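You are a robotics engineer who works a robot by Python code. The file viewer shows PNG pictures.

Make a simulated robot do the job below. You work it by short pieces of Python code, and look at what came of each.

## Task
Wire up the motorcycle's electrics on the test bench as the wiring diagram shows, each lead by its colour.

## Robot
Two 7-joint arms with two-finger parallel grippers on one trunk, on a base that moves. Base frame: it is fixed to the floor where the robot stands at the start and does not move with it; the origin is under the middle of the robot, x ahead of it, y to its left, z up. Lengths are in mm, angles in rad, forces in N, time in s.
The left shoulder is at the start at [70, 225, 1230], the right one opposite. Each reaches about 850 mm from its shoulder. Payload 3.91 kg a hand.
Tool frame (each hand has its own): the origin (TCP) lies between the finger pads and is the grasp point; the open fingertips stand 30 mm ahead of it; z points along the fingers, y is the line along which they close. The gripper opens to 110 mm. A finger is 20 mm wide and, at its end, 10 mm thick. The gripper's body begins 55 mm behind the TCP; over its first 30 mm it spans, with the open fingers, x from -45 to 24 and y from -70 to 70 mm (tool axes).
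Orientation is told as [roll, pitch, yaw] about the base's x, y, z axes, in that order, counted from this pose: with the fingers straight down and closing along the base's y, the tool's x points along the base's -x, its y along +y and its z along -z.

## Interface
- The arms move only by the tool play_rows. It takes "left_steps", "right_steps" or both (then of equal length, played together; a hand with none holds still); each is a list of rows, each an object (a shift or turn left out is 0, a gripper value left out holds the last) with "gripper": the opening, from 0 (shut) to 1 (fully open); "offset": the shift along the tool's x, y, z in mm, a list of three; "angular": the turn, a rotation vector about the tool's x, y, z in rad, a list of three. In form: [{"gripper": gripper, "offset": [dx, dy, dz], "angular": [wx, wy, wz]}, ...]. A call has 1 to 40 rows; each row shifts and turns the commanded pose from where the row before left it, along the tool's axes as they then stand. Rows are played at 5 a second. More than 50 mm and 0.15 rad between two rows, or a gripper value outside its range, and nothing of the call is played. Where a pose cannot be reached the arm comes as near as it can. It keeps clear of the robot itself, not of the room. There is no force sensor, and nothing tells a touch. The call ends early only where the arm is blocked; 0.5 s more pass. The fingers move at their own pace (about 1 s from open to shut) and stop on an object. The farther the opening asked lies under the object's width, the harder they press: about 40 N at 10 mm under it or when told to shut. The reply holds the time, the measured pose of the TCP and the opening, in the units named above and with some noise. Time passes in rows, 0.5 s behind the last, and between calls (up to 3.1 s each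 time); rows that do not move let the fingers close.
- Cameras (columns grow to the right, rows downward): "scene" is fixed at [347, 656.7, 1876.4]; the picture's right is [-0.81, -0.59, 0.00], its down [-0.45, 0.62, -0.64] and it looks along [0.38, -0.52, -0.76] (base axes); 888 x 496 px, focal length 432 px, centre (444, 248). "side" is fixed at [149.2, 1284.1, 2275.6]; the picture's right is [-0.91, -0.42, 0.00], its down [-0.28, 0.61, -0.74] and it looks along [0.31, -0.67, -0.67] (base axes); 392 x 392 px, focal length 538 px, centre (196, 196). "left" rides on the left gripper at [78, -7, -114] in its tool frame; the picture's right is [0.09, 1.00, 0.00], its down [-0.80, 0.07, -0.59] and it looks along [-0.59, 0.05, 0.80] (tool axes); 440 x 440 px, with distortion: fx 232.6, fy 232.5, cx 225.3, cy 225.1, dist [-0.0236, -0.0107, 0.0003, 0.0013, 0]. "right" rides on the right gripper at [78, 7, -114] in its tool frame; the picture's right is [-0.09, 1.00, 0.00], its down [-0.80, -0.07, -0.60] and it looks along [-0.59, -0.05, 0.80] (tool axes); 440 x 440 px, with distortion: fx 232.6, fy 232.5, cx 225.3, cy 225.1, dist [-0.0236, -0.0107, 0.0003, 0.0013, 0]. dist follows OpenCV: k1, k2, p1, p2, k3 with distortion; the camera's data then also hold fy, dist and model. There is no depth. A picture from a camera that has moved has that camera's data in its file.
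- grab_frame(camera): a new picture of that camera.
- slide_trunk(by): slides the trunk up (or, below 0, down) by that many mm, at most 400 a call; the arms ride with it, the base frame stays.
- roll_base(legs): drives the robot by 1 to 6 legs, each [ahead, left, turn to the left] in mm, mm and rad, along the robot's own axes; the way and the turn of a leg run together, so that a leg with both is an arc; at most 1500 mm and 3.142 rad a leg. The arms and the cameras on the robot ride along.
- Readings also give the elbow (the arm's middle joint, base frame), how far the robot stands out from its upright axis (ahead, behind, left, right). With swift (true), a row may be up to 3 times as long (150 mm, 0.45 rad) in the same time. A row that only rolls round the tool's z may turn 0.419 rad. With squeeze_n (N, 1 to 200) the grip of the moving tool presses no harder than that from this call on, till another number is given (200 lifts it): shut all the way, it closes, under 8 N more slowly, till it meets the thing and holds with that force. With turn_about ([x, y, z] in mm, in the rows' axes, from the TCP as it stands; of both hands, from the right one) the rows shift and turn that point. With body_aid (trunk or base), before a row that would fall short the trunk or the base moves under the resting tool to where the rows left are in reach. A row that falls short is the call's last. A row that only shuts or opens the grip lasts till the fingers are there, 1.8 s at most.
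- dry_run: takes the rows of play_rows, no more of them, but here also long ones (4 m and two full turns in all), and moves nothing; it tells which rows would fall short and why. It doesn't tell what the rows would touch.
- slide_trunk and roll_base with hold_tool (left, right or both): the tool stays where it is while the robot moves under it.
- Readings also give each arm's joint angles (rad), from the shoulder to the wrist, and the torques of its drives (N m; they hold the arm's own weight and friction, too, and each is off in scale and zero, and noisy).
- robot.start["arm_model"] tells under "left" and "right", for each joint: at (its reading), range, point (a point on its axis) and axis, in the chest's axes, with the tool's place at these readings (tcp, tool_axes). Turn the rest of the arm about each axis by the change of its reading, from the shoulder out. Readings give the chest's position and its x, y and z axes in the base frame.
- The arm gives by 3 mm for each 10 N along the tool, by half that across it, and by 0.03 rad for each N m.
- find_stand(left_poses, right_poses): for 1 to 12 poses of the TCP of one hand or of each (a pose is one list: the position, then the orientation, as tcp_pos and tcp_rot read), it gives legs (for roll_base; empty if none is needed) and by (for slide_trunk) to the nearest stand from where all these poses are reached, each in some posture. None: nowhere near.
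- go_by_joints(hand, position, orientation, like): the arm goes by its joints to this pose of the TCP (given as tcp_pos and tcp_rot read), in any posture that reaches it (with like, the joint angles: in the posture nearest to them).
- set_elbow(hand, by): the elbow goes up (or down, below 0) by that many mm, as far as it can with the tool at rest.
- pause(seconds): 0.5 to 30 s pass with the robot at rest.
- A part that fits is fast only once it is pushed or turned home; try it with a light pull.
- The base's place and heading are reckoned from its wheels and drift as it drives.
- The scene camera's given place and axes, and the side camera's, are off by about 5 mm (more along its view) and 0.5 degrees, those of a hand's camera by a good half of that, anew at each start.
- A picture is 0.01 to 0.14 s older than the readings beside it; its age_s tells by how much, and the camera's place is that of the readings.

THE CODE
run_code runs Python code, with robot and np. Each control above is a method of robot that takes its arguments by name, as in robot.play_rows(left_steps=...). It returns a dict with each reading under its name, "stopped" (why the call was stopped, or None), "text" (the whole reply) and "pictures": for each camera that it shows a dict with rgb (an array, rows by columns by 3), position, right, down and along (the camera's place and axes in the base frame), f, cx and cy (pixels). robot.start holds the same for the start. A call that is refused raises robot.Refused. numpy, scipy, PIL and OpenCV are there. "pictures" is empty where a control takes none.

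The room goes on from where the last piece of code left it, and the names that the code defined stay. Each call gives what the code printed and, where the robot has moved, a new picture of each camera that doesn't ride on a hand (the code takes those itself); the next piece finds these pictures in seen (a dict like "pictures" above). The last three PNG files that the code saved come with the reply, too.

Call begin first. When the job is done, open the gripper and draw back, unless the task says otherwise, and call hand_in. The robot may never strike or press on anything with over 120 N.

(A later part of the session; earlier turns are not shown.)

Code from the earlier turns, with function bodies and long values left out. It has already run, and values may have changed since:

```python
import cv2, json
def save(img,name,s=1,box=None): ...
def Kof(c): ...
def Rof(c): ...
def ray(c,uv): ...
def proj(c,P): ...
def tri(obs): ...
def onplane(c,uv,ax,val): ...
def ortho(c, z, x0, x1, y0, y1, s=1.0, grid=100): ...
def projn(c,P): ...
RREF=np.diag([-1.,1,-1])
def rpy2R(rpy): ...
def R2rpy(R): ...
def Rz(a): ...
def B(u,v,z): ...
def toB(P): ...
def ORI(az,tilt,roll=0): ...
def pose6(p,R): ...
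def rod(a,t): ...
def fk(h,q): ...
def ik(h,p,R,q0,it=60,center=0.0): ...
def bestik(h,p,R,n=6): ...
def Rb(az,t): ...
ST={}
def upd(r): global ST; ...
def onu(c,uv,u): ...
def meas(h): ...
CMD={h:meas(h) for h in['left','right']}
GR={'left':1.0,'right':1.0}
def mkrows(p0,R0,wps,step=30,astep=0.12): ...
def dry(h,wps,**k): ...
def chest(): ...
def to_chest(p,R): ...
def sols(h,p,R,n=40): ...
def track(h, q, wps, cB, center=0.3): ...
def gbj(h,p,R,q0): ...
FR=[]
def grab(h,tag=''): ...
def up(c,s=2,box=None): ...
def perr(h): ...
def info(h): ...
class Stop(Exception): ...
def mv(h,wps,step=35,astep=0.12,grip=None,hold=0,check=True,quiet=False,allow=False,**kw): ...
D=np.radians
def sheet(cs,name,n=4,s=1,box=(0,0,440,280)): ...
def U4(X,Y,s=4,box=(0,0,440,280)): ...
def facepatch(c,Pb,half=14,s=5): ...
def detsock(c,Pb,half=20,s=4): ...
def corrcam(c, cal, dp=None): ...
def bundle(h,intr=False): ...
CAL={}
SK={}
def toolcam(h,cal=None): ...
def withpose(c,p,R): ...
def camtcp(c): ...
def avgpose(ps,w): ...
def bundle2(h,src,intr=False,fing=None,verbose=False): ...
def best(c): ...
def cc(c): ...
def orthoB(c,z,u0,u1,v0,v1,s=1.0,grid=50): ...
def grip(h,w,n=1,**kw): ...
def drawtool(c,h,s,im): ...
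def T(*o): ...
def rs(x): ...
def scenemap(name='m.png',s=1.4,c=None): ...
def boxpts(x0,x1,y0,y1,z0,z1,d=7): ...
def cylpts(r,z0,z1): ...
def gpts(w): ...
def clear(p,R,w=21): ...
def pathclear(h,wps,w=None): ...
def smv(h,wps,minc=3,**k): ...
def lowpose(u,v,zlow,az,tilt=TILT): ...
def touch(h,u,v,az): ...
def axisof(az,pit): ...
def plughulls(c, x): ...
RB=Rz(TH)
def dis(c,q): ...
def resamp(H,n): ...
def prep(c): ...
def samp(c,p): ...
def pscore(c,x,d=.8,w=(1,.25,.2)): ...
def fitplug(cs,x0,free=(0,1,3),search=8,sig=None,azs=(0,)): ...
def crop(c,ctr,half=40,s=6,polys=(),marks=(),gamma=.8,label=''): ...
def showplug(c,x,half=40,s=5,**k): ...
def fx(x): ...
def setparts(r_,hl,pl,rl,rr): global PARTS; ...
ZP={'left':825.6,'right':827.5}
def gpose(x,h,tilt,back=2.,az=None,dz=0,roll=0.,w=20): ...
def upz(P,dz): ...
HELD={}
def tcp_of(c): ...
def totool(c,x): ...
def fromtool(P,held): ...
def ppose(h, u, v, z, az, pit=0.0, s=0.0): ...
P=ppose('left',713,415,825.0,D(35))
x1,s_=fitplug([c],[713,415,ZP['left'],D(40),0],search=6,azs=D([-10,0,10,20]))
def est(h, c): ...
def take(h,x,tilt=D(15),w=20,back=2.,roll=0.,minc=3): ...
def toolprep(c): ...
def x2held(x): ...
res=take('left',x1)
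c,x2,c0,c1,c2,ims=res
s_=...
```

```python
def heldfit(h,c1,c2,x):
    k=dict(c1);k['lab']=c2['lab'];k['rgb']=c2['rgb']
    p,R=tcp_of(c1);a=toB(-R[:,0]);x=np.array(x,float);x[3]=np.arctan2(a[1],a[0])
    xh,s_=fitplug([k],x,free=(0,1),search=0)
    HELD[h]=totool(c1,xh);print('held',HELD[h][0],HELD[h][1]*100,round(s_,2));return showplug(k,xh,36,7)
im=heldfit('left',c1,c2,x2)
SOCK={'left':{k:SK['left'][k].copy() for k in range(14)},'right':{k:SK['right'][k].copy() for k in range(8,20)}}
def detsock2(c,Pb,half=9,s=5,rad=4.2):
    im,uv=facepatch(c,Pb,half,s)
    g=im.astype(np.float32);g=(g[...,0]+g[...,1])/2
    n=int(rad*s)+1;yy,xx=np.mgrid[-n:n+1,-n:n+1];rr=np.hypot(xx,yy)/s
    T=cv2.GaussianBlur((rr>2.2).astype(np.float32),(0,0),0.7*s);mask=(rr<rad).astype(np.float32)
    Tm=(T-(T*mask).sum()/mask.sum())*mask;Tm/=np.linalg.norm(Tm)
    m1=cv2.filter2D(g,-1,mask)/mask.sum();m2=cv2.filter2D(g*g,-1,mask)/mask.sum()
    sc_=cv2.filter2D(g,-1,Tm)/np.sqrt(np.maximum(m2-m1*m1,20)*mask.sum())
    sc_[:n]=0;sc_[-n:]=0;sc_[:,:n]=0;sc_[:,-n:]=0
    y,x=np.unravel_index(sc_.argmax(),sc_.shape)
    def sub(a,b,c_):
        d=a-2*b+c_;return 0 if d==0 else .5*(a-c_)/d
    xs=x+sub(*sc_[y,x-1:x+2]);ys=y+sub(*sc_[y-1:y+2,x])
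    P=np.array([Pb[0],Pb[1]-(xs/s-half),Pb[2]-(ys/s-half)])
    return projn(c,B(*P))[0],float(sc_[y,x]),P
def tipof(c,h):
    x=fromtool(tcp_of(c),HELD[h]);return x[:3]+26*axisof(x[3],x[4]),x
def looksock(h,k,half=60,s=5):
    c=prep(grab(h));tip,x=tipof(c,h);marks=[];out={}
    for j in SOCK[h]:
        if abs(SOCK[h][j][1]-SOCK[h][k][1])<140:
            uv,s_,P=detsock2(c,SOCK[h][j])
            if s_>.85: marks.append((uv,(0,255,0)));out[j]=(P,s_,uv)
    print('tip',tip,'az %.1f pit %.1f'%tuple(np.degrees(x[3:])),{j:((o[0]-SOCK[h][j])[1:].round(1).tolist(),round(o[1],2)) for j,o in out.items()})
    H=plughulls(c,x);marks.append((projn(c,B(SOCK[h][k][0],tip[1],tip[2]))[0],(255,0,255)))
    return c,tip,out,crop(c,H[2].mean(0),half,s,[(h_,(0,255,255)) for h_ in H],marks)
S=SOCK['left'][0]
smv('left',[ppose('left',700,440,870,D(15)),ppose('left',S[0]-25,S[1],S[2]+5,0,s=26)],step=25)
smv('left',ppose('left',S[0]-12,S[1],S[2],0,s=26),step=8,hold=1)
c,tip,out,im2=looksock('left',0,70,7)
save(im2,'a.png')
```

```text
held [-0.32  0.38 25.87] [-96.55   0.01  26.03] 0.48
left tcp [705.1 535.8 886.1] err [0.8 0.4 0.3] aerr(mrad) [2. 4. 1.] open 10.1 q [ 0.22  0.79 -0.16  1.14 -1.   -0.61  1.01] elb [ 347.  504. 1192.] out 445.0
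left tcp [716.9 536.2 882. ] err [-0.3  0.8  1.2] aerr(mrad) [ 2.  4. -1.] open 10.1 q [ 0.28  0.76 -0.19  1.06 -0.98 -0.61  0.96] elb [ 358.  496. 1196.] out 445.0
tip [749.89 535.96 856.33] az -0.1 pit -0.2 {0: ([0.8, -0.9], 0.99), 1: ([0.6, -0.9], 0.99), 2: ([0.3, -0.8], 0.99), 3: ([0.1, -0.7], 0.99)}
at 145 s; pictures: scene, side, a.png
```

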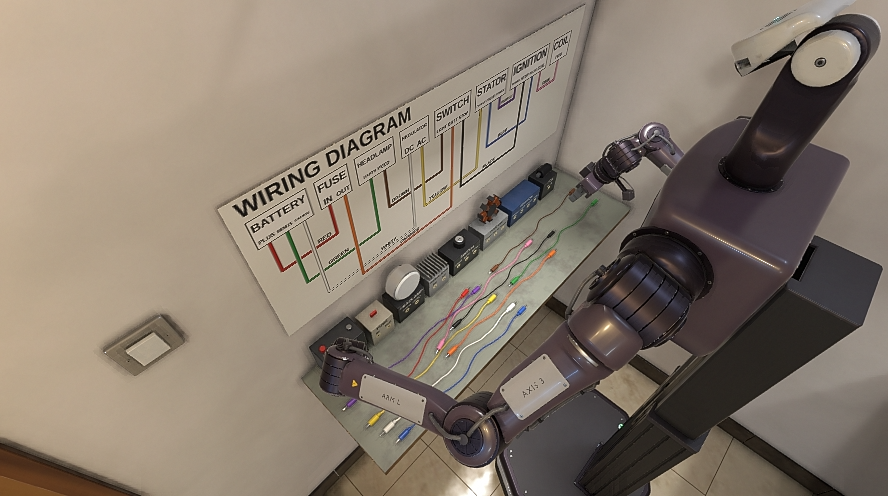

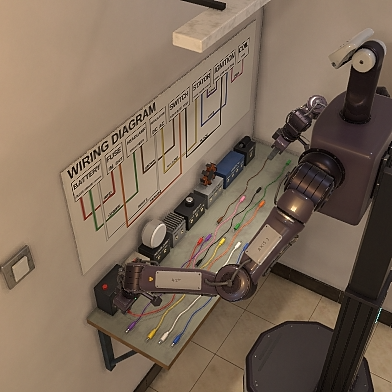

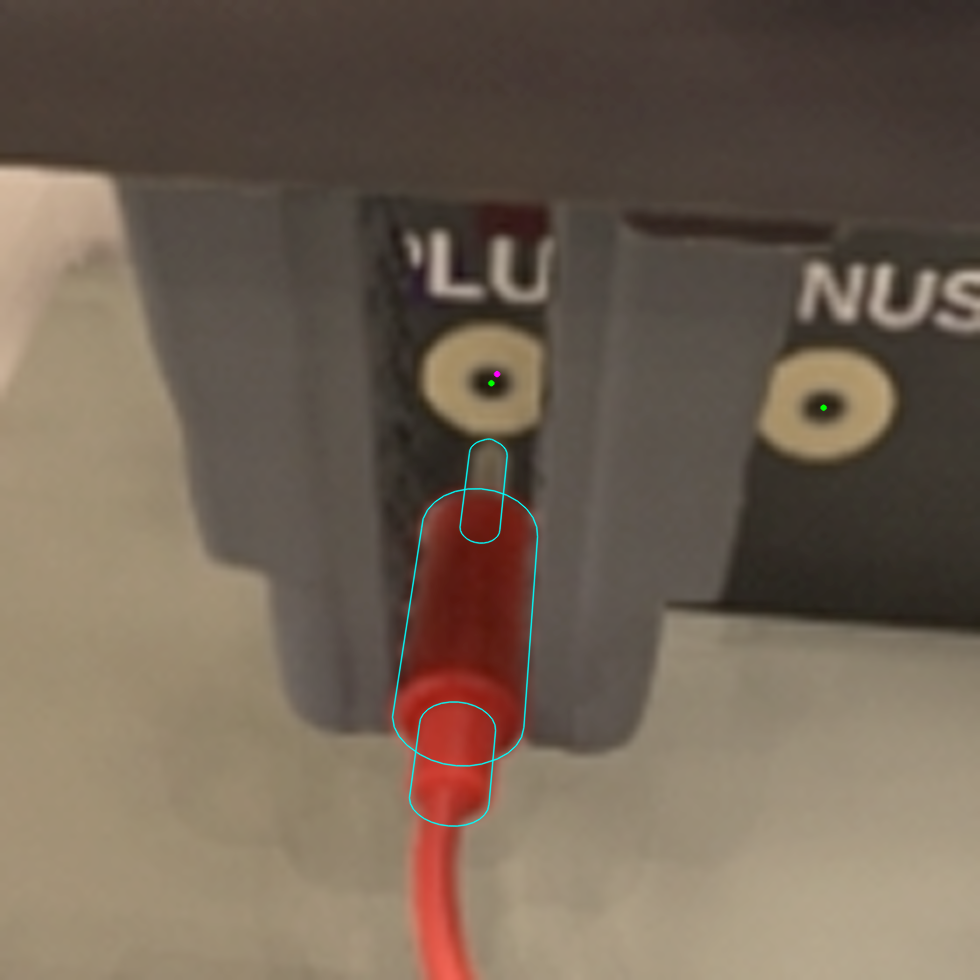

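```python
def shift(h,d,step=4,hold=0,**k):
    p,R=CMD[h];return mv(h,(p+B(*d),R),step=step,hold=hold,check=False,quiet=True,**k)
def lag(h,c): return toB(est(h,c)[0]-CMD[h][0])
shift('left',[7,.6,-.9],hold=1)
c,tip,out,im=looksock('left',0,36,7);ims=[im];print(lag('left',c))
for i in range(5):
    shift('left',[3,0,0])
    c,tip,out,im=looksock('left',0,36,7);ims.append(im);l_=lag('left',c);print(l_,np.array(ST['left_joint torques']))
    if l_[0]<-3:break
while len(ims)<6:ims.append(ims[-1]*0)
save(np.vstack([np.hstack(ims[:3]),np.hstack(ims[3:])]),'a.png')
```

```text
tip [757.57 535.51 855.31] az -0.1 pit -0.2 {0: ([-0.0, -0.9], 0.99), 1: ([-0.1, -0.9], 0.99), 2: ([-0.2, -0.8], 0.99), 3: ([-0.1, -0.8], 0.99)}
[ 0.45 -1.2   0.64]
tip [760.54 536.6  855.38] az -0.1 pit -0.1 {0: ([0.7, -0.4], 0.96), 1: ([0.7, -0.6], 0.99), 2: ([0.7, -0.5], 0.98), 3: ([0.8, -0.5], 0.99)}
[0.39 0.42 0.71] [8.59 8.49 2.52 6.87 0.6  0.12 0.08]
tip [762.21 536.35 855.88] az -0.0 pit -0.3 {1: ([0.4, -0.5], 0.99), 2: ([0.3, -0.4], 0.99), 3: ([0.6, -0.3], 0.99)}
[-1.52  0.07  1.58] [9.28 7.95 2.85 8.11 1.13 0.6  0.1 ]
tip [766.69 536.57 856.25] az -0.0 pit -0.1 {1: ([0.7, -1.0], 0.99), 2: ([0.7, -0.9], 0.99), 3: ([1.1, -0.8], 0.99)}
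[0.6  0.36 2.01] [8.09 8.13 2.63 7.6  0.99 0.33 0.15]
tip [768.53 536.61 856.29] az -0.1 pit -0.2 {1: ([0.7, -1.0], 0.99), 2: ([0.7, -0.8], 0.99), 3: ([1.0, -0.7], 0.99)}
[-1.11  0.48  2.12] [9.45 7.47 2.41 7.7  1.12 0.53 0.09]
tip [770.49 536.39 856.78] az -0.2 pit -0.3 {1: ([0.7, 0.1], 0.99), 2: ([0.8, 0.2], 0.99), 3: ([1.4, 0.4], 0.99)}
[-2.55  0.23  3.  ] [10.27  8.11  3.02  8.21  2.12  0.83  0.15]
at 149 s; pictures: scene, side, a.png
```

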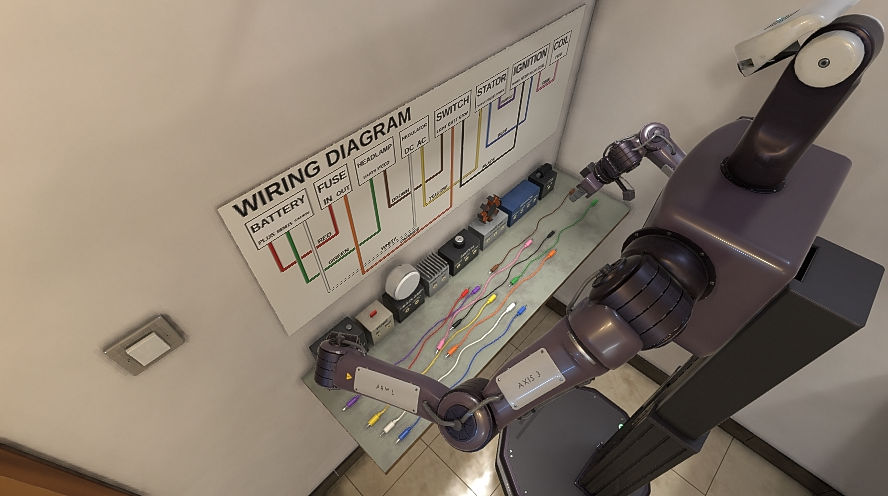

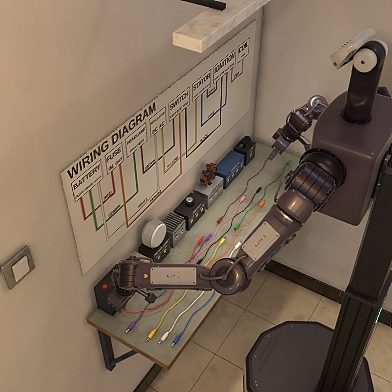

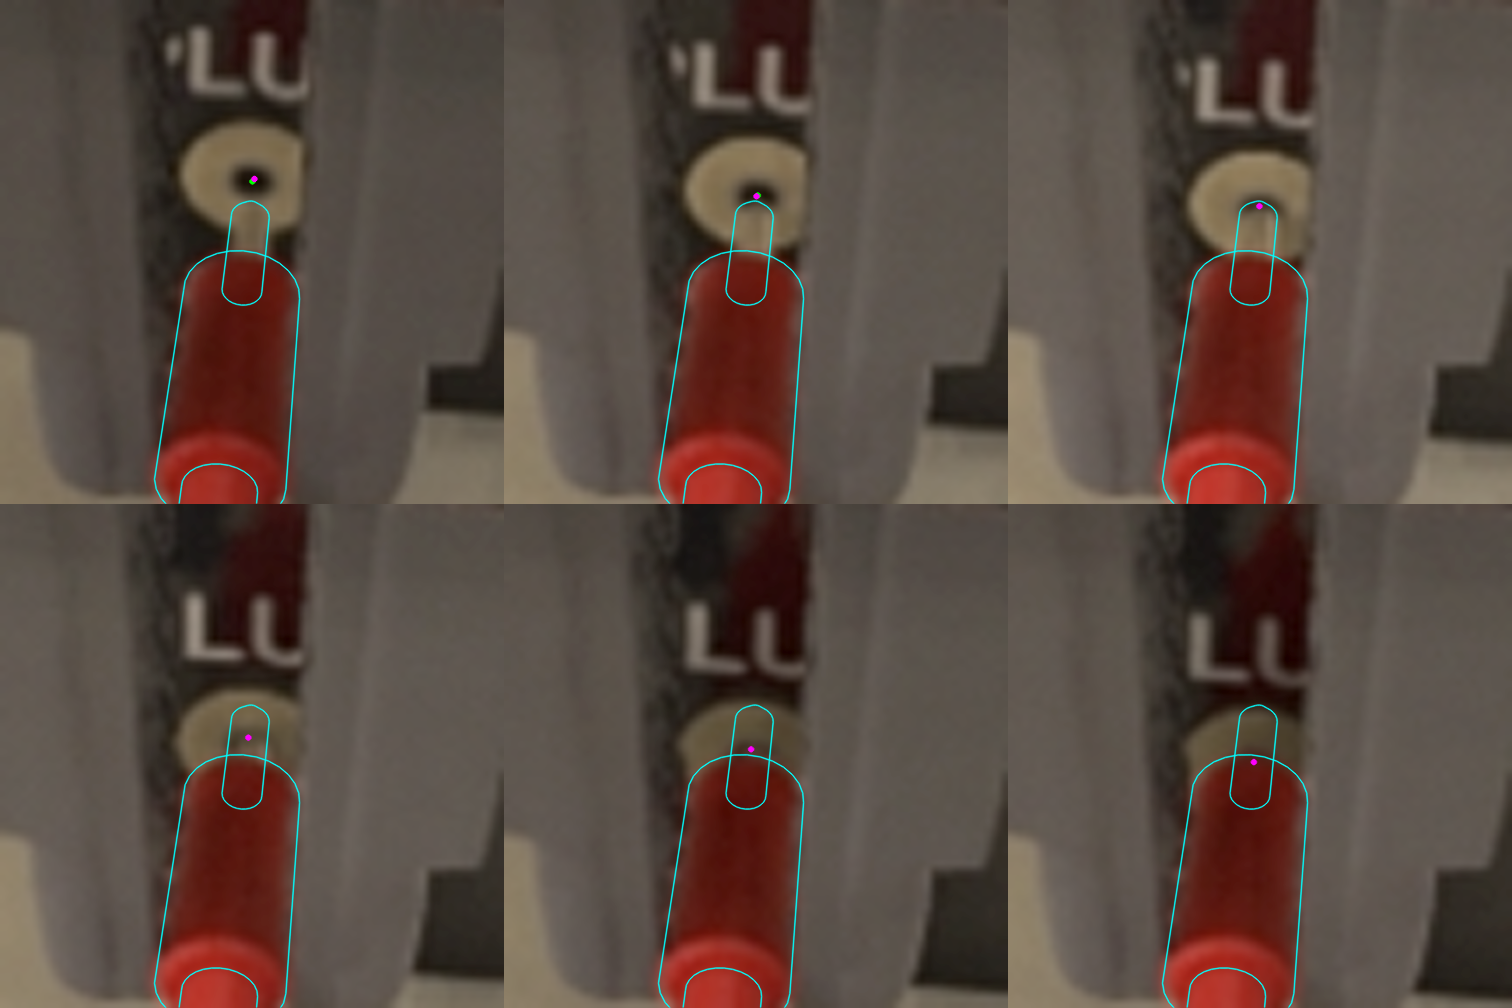

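```python
def prepS(c):
    o=dict(corrcam(withpose(c,*avgpose([camtcp(c),c['tcp']],[1,1])),CAL[c['hand']]));o['R']=Rof(o)
    o['lab']=cv2.GaussianBlur(cv2.cvtColor(c['rgb'].astype(np.float32)/255,cv2.COLOR_RGB2Lab),(0,0),.5);return o
def sensed(h,half=36,s=7):
    c=prepS(grab(h));x=fromtool(est(h,c),HELD[h]);tip=x[:3]+26*axisof(x[3],x[4])
    xf,s_=fitplug([c],x,free=(0,1),search=0)
    return c,x,tip,xf-x,showplug(c,x,half,s,gamma=.6)
ims=[]
shift('left',[0,0,1])
for i in range(6):
    shift('left',[2,0,0])
    c,x,tip,slip,im=sensed('left');ims.append(im);l_=lag('left',c);print('depth %.1f'%(tip[0]-S[0]),tip,'lag',l_,'slip',slip[:2],np.array(ST['left_joint torques']))
    if l_[0]<-6:break
while len(ims)<6:ims.append(ims[-1]*0)
save(np.vstack([np.hstack(ims[:3]),np.hstack(ims[3:])]),'a.png')
```

```text
depth 7.8 [770.16 536.44 857.59] lag [-3.87  0.16  2.03] slip [-0.18  0.07] [11.43  7.61  3.22  9.39  2.3   1.24  0.18]
depth 10.5 [772.89 536.15 856.63] lag [-3.14 -0.08  1.07] slip [-0.06  0.04] [10.42  7.99  3.48  9.68  2.31  1.13  0.17]
depth 12.1 [774.44 535.22 856.59] lag [-3.6  -1.05  1.02] slip [-0.09  0.04] [10.71  7.71  3.24  9.9   2.19  1.11  0.17]
depth 12.4 [774.7  535.26 856.57] lag [-5.28 -1.06  1.06] slip [-0.19  0.04] [11.87  7.32  3.55 10.78  2.66  1.55  0.17]
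depth 12.2 [774.57 535.68 856.96] lag [-7.3  -0.58  1.58] slip [-0.22  0.05] [13.39  7.18  3.65 11.17  3.73  2.03  0.1 ]
at 152 s; pictures: scene, side, a.png
```

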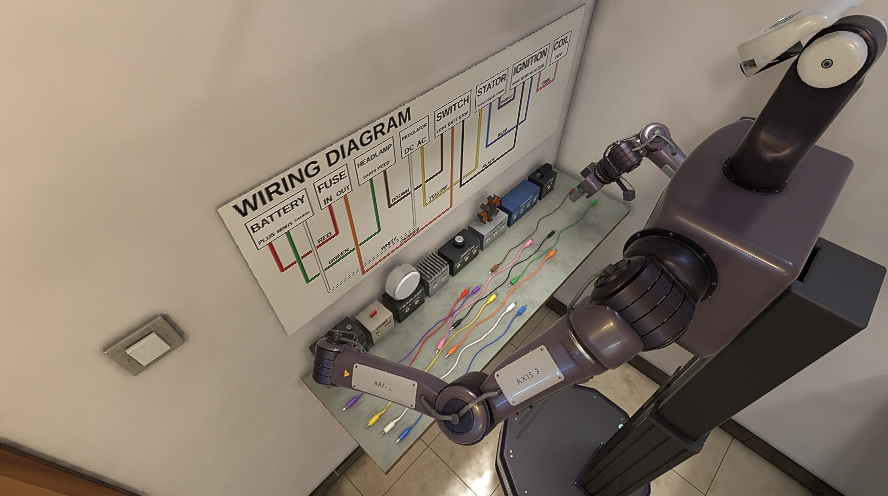

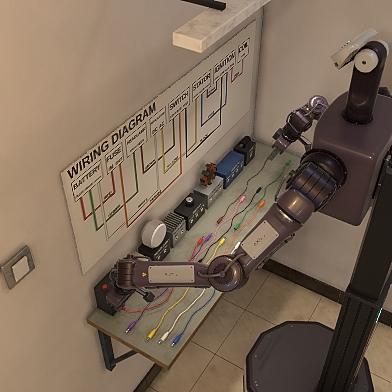

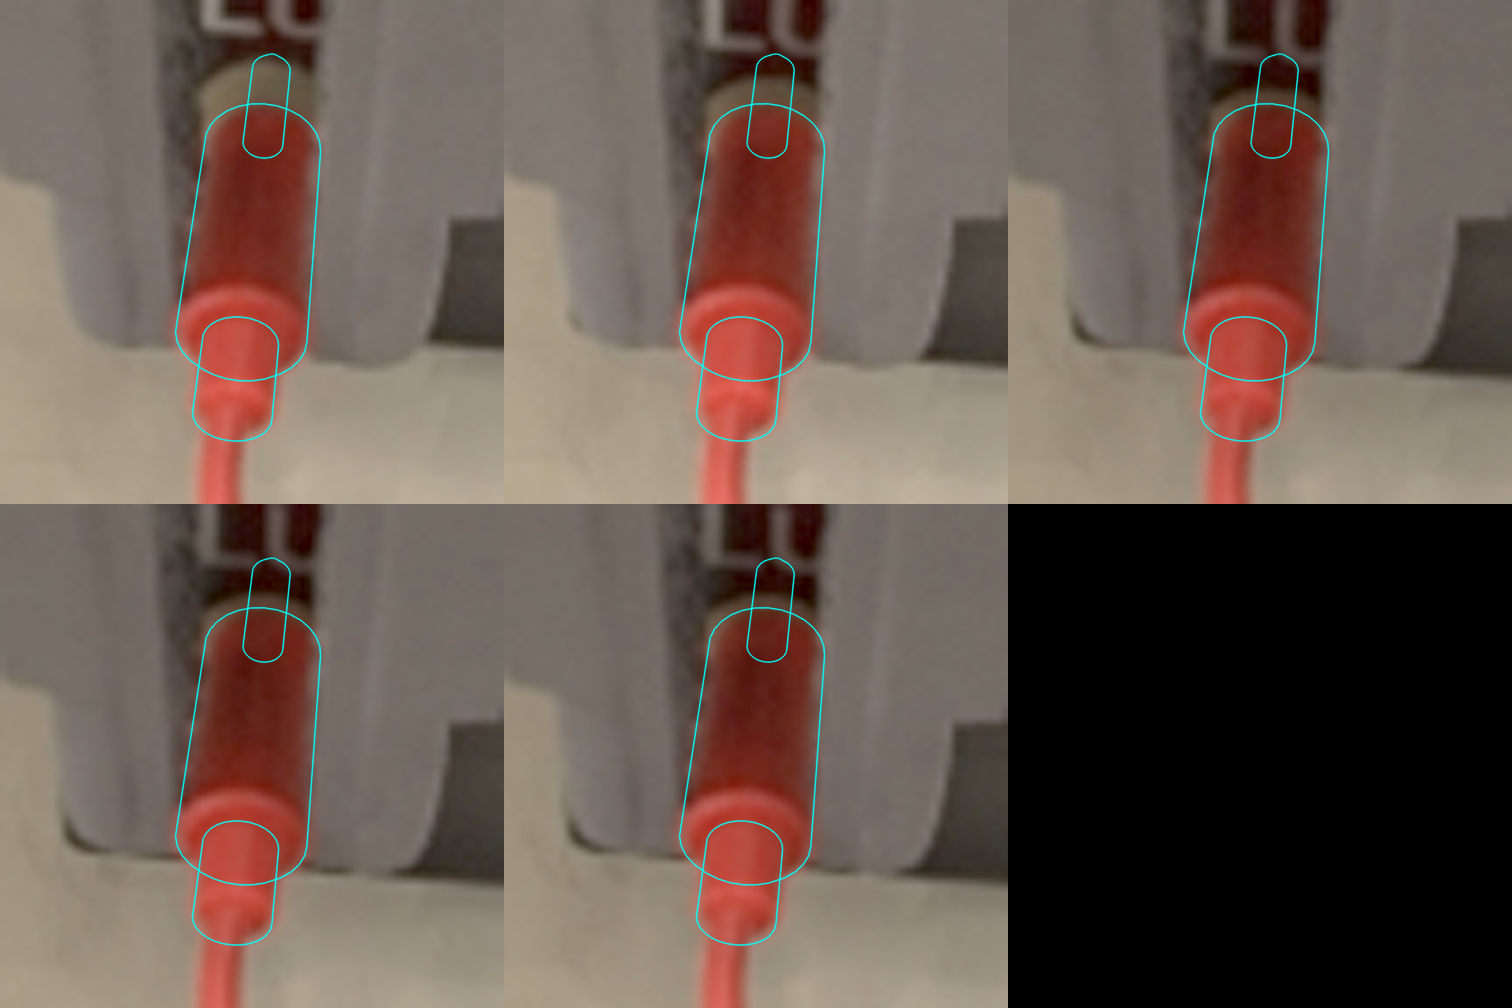

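```python
def rep(h,S):
    c,x,tip,slip,im=sensed(h);l_=lag(h,c);print('depth %.1f'%(tip[0]-S[0]),tip,'lag',l_,'slip',slip[:2],np.array(ST[h+'_joint torques']));return im
ims=[]
shift('left',[-7,0,.5]);ims.append(rep('left',S))
shift('left',[-2,0,0]);ims.append(rep('left',S))
shift('left',[7,0,0]);ims.append(rep('left',S))
shift('left',[-4.5,0,0]);ims.append(rep('left',S))
grip('left',22);ims.append(rep('left',S))
shift('left',[-4,0,20],step=10);smv('left',upz((CMD['left'][0]+B(-40,0,0),CMD['left'][1]),40),hold=1)
c=prep(grab('left'));xs=np.array([S[0]-13,S[1],S[2],0,0]);ims.append(showplug(c,xs,36,7))
save(np.vstack([np.hstack(ims[:3]),np.hstack(ims[3:])]),'a.png')
smv('left',(B(640,440,1000),ORI(D(0),D(20))))
grip('left',110)
a=grab('left');save(up(a,3,(0,0,440,280)),'b.png')
```

```text
depth 12.4 [774.69 536.34 856.81] lag [-0.39  0.06  0.67] slip [-0.15  0.04] [10.32  8.29  3.2   9.74  1.56  1.11  0.14]
depth 12.0 [774.39 535.27 857.  ] lag [ 1.18 -1.02  0.7 ] slip [-0.18  0.06] [8.97 8.67 2.96 8.83 0.44 0.56 0.15]
depth 12.5 [774.88 535.91 856.94] lag [-5.1  -0.36  0.92] slip [-0.18  0.04] [12.53  7.38  3.48 10.84  2.45  1.41  0.1 ]
depth 12.6 [774.89 536.03 856.92] lag [-0.69 -0.28  0.77] slip [-0.21  0.03] [10.59  7.92  3.26  9.76  1.28  1.08  0.13]
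depth 14.8 [777.1  535.31 858.68] lag [ 1.2  -0.93  2.12] slip [-3.66  0.2 ] [8.22 8.96 2.66 7.74 0.53 0.28 0.16]
left tcp [699.  535.8 942.4] err [ 0.3 -0.1  1. ] aerr(mrad) [-1. -2. -3.] open 22.1 q [ 0.17  0.85 -0.06  1.31 -1.18 -0.64  1.17] elb [ 338.  516. 1206.] out 445.0
left tcp [ 640.5  441.2 1000. ] err [0.5 1.2 0. ] aerr(mrad) [ 1. -1.  0.] open 22.1 q [-0.17  0.91  0.09  1.89 -1.25 -0.7   1.57] elb [ 273.  528. 1215.] out 445.0
at 161 s; pictures: scene, side, a.png, b.png
```

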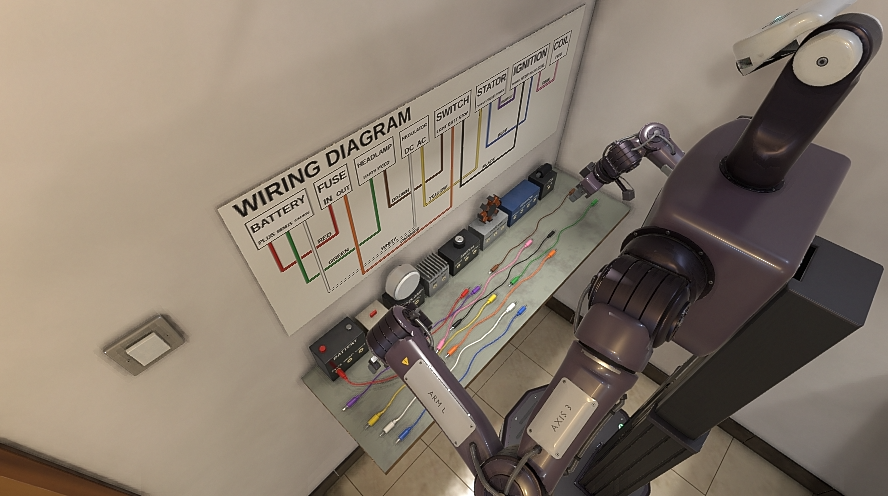

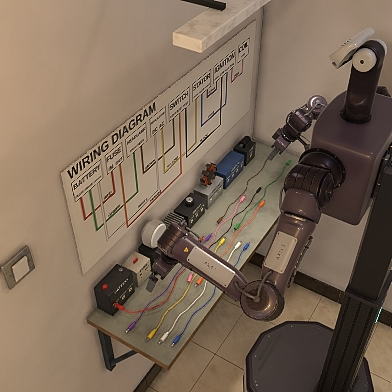

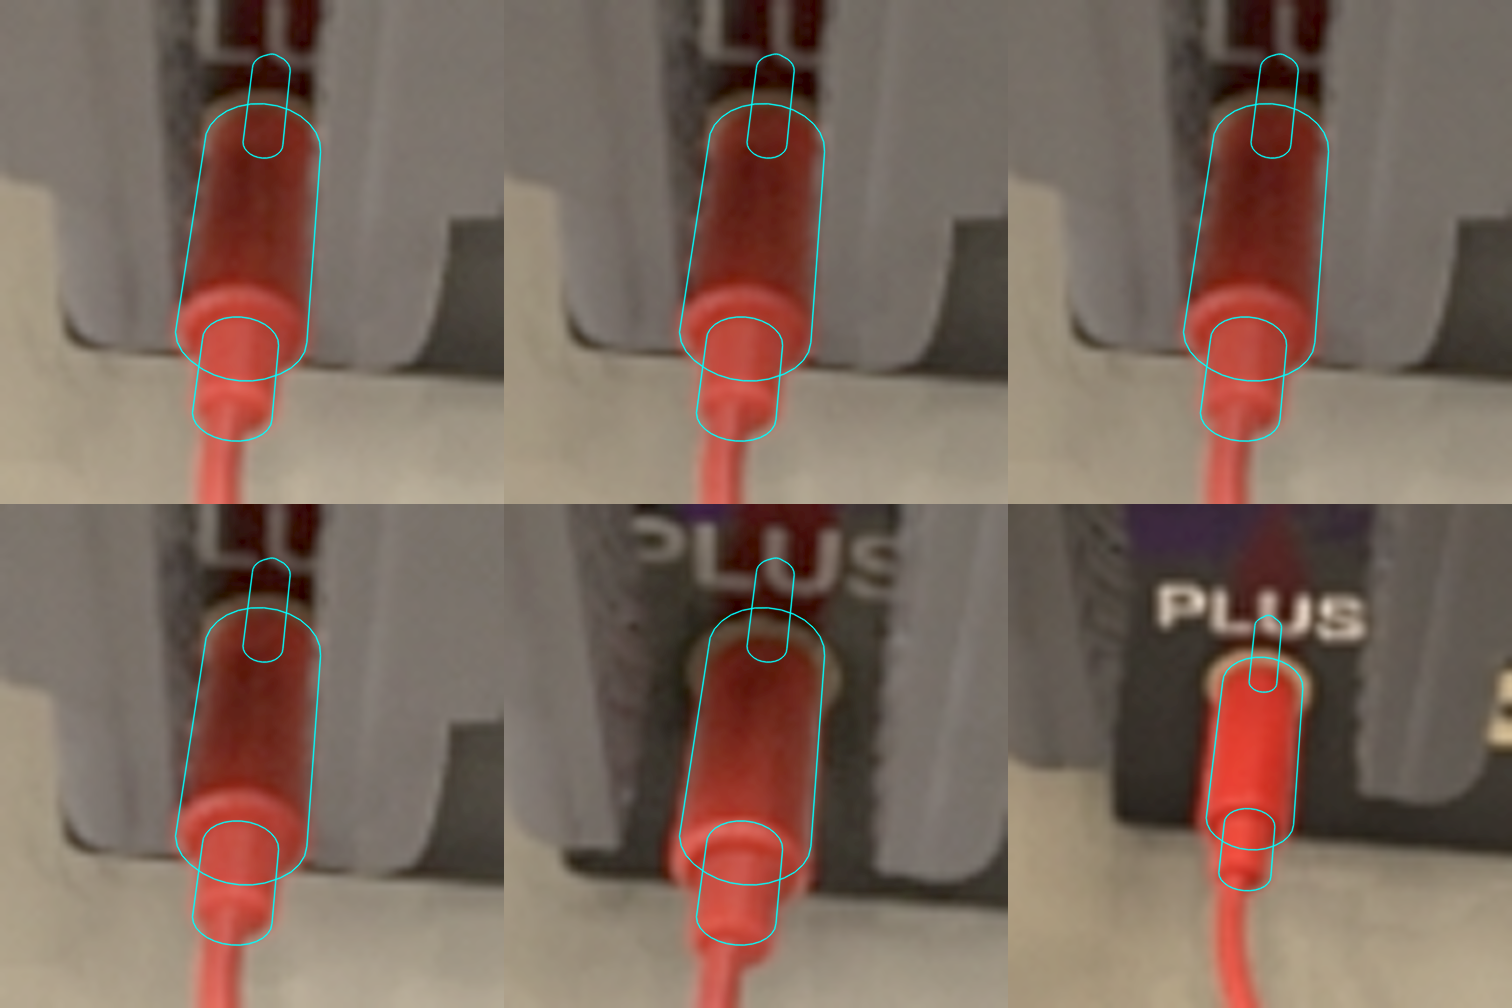

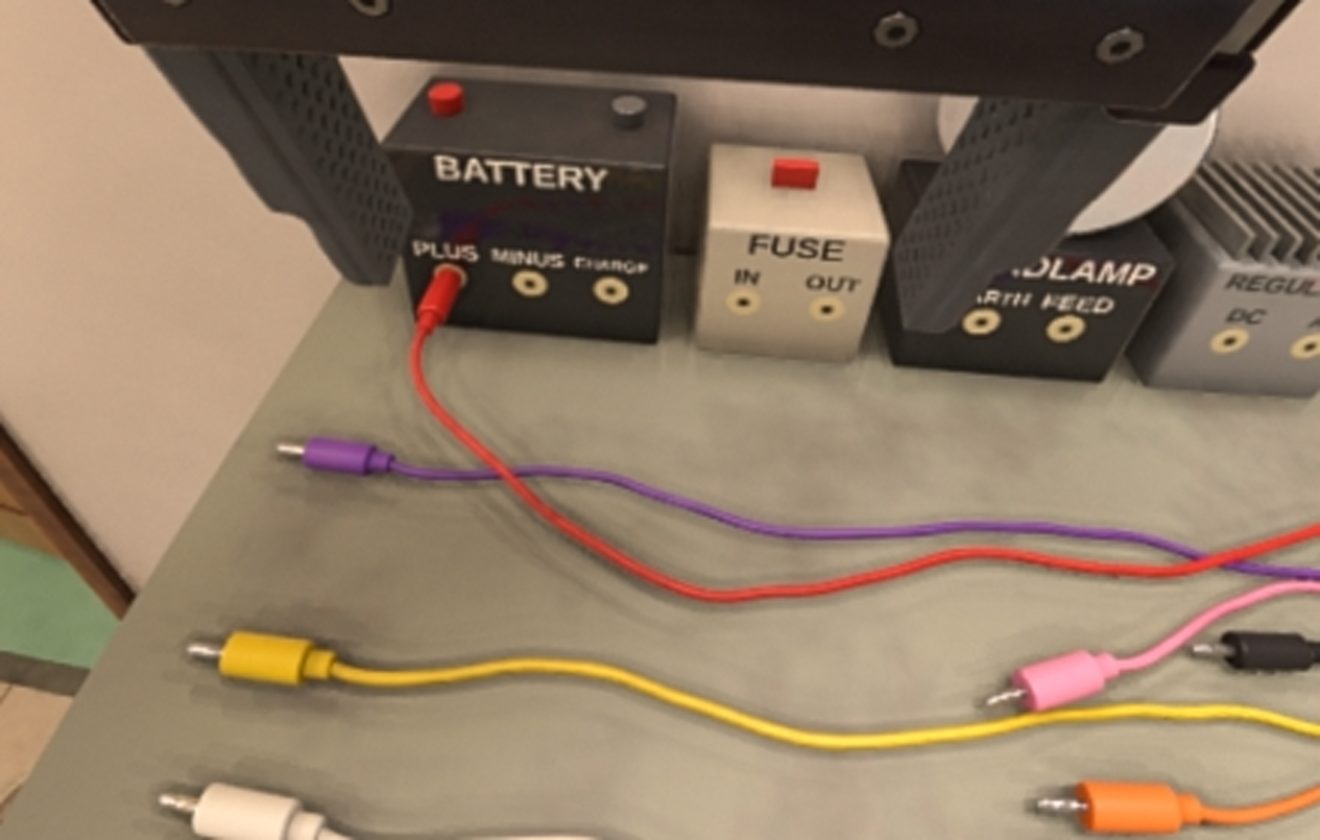

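```python
DONE={0:'red'}
def overview(h,v,name=None,u=600,z=1050,ti=12,s=2.4,hw=300):
    smv(h,(B(u,v,z),ORI(0,D(ti))),hold=1,quiet=False)
    if GR[h]<.9:grip(h,110)
    c=prep(grab(h));im=orthoB(c,825,500,790,v-hw,v+hw,s)
    if name:save(im,name)
    return c,im
c,im=overview('left',250,'a.png')
```

```text
left tcp [ 599.3  249.8 1052. ] err [-0.7 -0.2  2. ] aerr(mrad) [ 1. -3.  2.] open 109.8 q [ 1.11  0.94 -1.39  2.16 -1.47 -0.53  2.73] elb [ 457.  522. 1319.] out 446.0
at 163 s; pictures: scene, side, a.png
```

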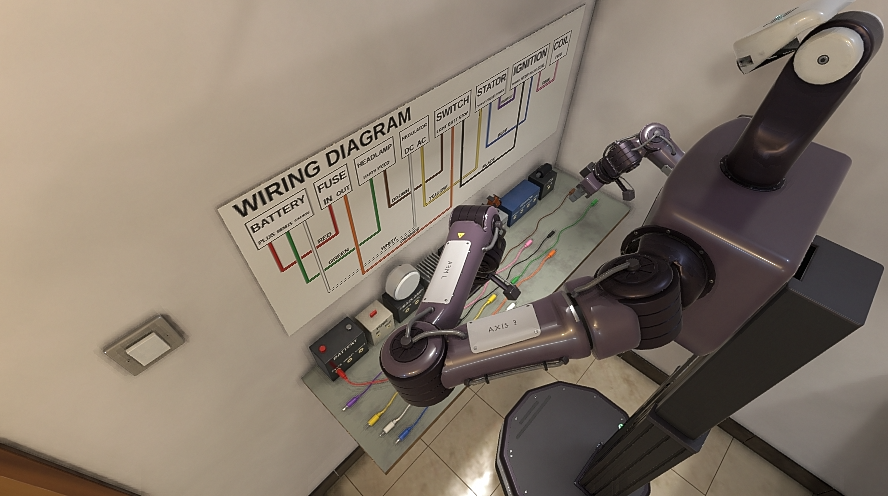

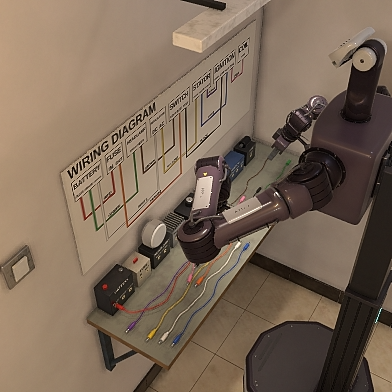

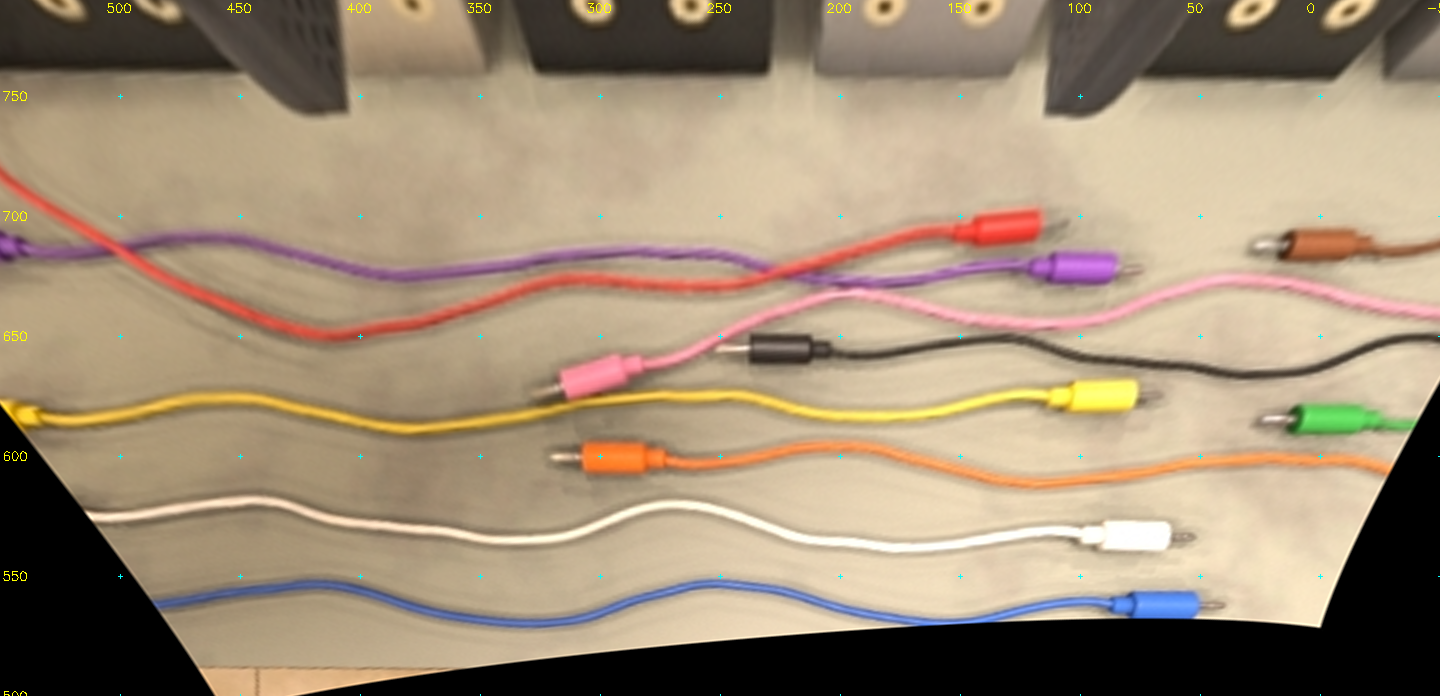

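```python
def elbow(h,by):
    r=upd(robot.set_elbow(hand=h,by=by));print('elbow',info(h))
smv('left',(B(640,250,960),ORI(0,D(20))))
elbow('left',-200)
def hover(h,x,tilt=D(15),w=20,dz=45,via=(),search=6,azs=D([-8,0,8]),roll=0.,name='a.png',minc=3):
    x=np.array(x,float);x[2]=ZP[h]
    if abs(GR[h]*110-w)>.5:grip(h,w)
    G=gpose(x,h,tilt,roll=roll,w=w);print('clear at grasp',clear(*G,w))
    smv(h,list(via)+[upz(G,90),upz(G,dz)],hold=1,minc=minc)
    c=prep(grab(h));x1,s_=fitplug([c],x,search=search,azs=azs);print(fx(x1),round(s_,2))
    o=orthoB(c,825,x1[0]-50,x1[0]+50,x1[1]-50,x1[1]+50,5,10)
    G=gpose(x1,h,tilt,back=3.5,roll=roll,w=w)
    for sg in(1,-1):
        Q=toB(np.array([[10,sg*w/2,30],[-10,sg*w/2,30],[-10,sg*(w/2+10),30],[10,sg*(w/2+10),30]])@G[1].T+G[0])
        cv2.polylines(o,[np.stack([(x1[1]+50-Q[:,1])*5,(x1[0]+50-Q[:,0])*5],-1).round().astype(np.int32)],True,(255,0,255),1)
    if name:save(np.hstack([showplug(c,x1,50,5),o]),name)
    return x1
x1=hover('left',[696,130,0,D(-86),0],w=16)
```

```text
left tcp [641.2 250.9 960.3] err [1.2 0.9 0.3] aerr(mrad) [1. 1. 3.] open 109.8 q [ 1.01  0.92 -1.58  1.94 -0.97 -0.74  2.36] elb [ 446.  520. 1295.] out 446.0
elbow left tcp [640.  250.3 960. ] err [-0.   0.3  0. ] aerr(mrad) [1. 3. 3.] open 109.8 q [-0.09  0.35 -0.16  1.93 -1.03 -1.29  1.32] elb [ 274.  394. 1119.] out 446.0
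clear at grasp (7.0, 'reg')
left tcp [695.9 139.  896.8] err [0.5 0.5 1.2] aerr(mrad) [ 2. -2.  2.] open 15.7 q [ 0.64  0.38 -0.88  1.22 -1.23 -0.62  0.41] elb [ 460.  387. 1178.] out 446.0
[694.0 131.4 825.6 az -84.4 pit 0.0] 0.65
at 172 s; pictures: scene, side, a.png
```

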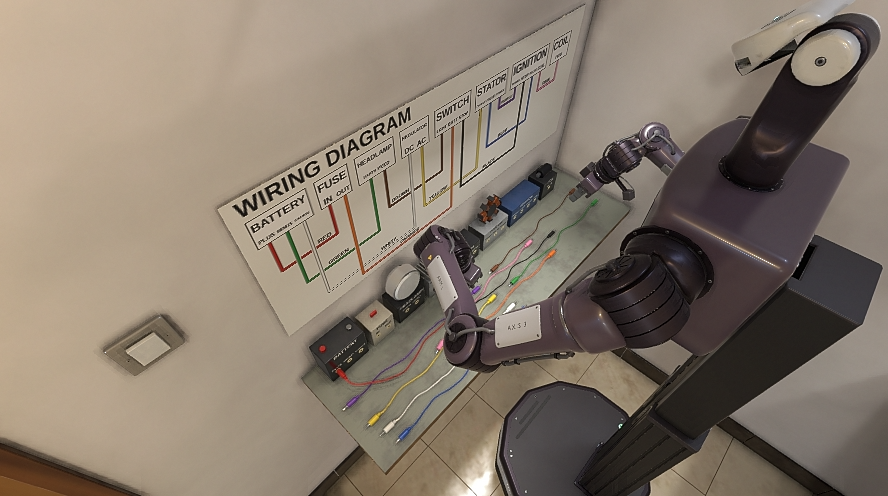

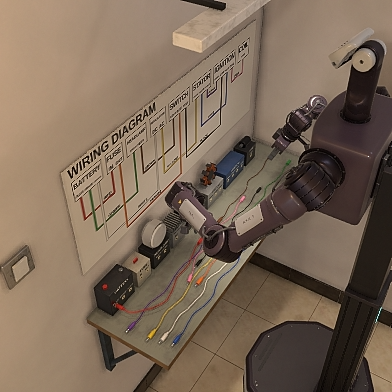

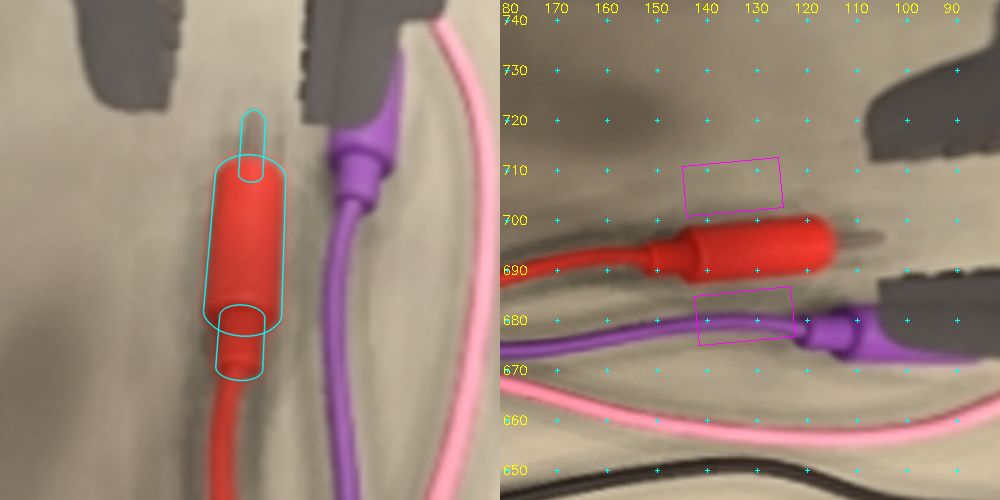

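```python
grip('left',7)
xc=np.array([692.0,166,826,D(-84),0])
G=gpose(xc,'left',D(8),back=0,w=7);print(clear(*G,7))
smv('left',upz(G,14),step=15,hold=1)
c=prep(grab('left'))
def foot(c,G,w,ctr,z=823.5,half=30,s=9):
    o=orthoB(c,z,ctr[0]-half,ctr[0]+half,ctr[1]-half,ctr[1]+half,s,10)
    for sg in(1,-1):
        Q=toB(np.array([[10,sg*w/2,30],[-10,sg*w/2,30],[-10,sg*(w/2+10),30],[10,sg*(w/2+10),30]])@G[1].T+G[0])
        cv2.polylines(o,[np.stack([(ctr[1]+half-Q[:,1])*s,(ctr[0]+half-Q[:,0])*s],-1).round().astype(np.int32)],True,(255,0,255),1)
    return o
p,R=tcp_of(c);print(lag('left',c))
save(np.hstack([crop(c,(225,185),45,6),foot(c,(p-[0,0,14],R),7,xc)]),'a.png')
```

```text
(11.5, 'reg')
left tcp [692.1 168.2 865.6] err [ 0.5 -1.2  1.5] aerr(mrad) [-2.  3. -2.] open 7.3 q [ 0.64  0.38 -0.93  1.14 -1.19 -0.69  0.4 ] elb [ 462.  387. 1177.] out 446.0
[ 0.35 -0.88  1.67]
at 174 s; pictures: scene, side, a.png
```

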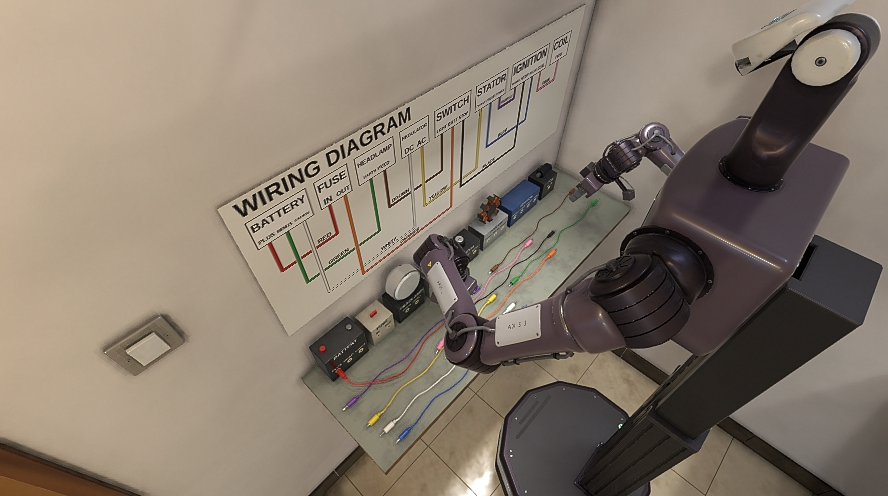

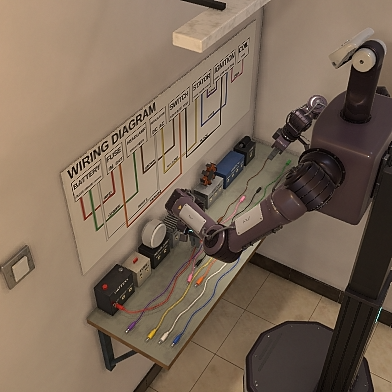

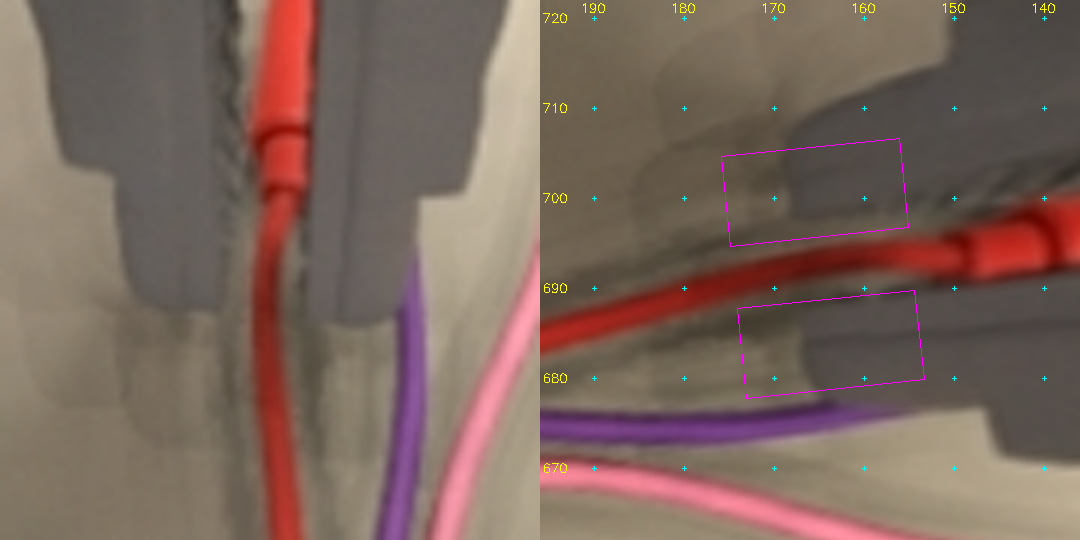

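```python
G=upz(G,-1.0)
smv('left',upz(G,3),step=6,quiet=True);smv('left',G,step=3)
c0=prep(grab('left'));print('low',toB(est('left',c0)[0]+est('left',c0)[1]@[10,0,30]))
grip('left',0);print(ST['left_opening'])
smv('left',upz(G,25),step=10)
c1=prep(grab('left'))
G2=gpose([690,218,826,D(-42),0],'left',D(8),back=0,w=7)
smv('left',[upz(G2,25),upz(G2,6)],step=12,astep=.1,hold=1)
grip('left',12)
smv('left',upz(G2,50),step=15,hold=1)
c2=prep(grab('left'))
save(np.hstack([crop(c1,(225,185),50,5),crop(c2,(225,185),50,5),orthoB(c2,825,660,760,150,250,5,10)]),'a.png')
```

```text
left tcp [692.5 168.4 850.9] err [ 0.9 -1.   1.8] aerr(mrad) [-1.  1. -2.] open 7.3 q [ 0.64  0.36 -0.95  1.1  -1.14 -0.67  0.36] elb [ 459.  384. 1176.] out 446.0
low [691.56 174.1  820.03]
2.1
left tcp [692.3 168.3 875.3] err [ 0.7 -1.   1.2] aerr(mrad) [ 0.  3. -2.] open 2.1 q [ 0.65  0.39 -0.92  1.18 -1.23 -0.69  0.44] elb [ 460.  391. 1180.] out 446.0
left tcp [687.7 220.2 857.7] err [ 0.2 -0.1  1.6] aerr(mrad) [ 2. -2.  1.] open 2.1 q [ 0.46  0.47 -0.75  1.28 -1.09 -0.82  0.96] elb [ 416.  416. 1163.] out 446.0
left tcp [688.7 221.  902.2] err [1.2 0.7 2.1] aerr(mrad) [ 3. -4.  2.] open 12.3 q [ 0.48  0.48 -0.68  1.39 -1.29 -0.86  1.11] elb [ 420.  422. 1166.] out 446.0
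at 181 s; pictures: scene, side, a.png
```

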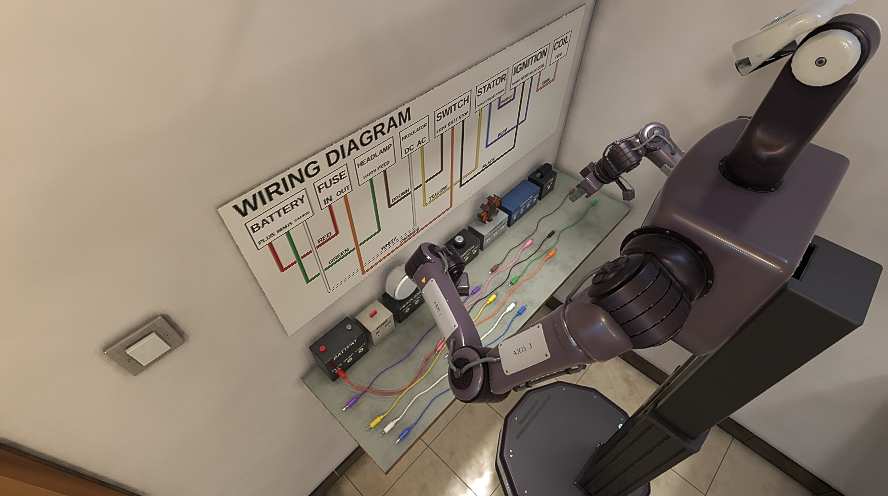

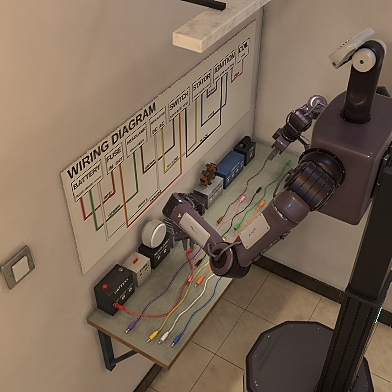

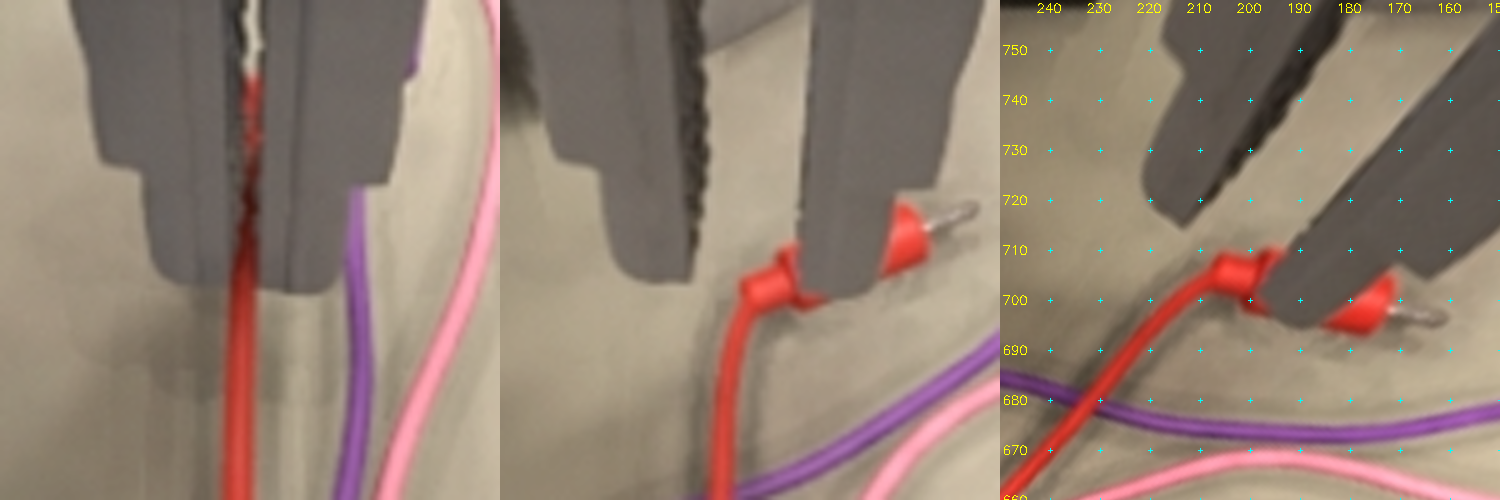

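```python
x=np.array([701,186,826,D(-102),0])
for ti in(8,10,12,15):
    print(ti,[(az,clear(*gpose(x,'left',D(ti),3.5,D(az)),20)) for az in(-102,-96,-90,-85)])
x1=hover('left',x,tilt=D(10),dz=50)
```

```text
8 [(-102, (-0.8, 'fins')), (-96, (2.1, 'fins')), (-90, (4.2, 'head')), (-85, (3.3, 'fins'))]
10 [(-102, (-0.1, 'fins')), (-96, (1.8, 'lamp')), (-90, (2.1, 'head')), (-85, (3.5, 'head'))]
12 [(-102, (-0.7, 'fins')), (-96, (1.2, 'lamp')), (-90, (1.0, 'head')), (-85, (3.2, 'head'))]
15 [(-102, (-3.0, 'lamp')), (-96, (-0.1, 'head')), (-90, (-0.7, 'head')), (-85, (3.0, 'head'))]
clear at grasp (-0.5, 'fins')
left tcp [702.6 192.9 901.2] err [0.3 0.8 0.9] aerr(mrad) [-3.  3.  5.] open 20.2 q [ 0.91  0.51 -1.29  1.21 -1.22 -0.33  0.32] elb [ 500.  420. 1236.] out 446.0
[701.9 187.9 825.6 az -101.3 pit 0.0] 0.66
at 186 s; pictures: scene, side, a.png
```

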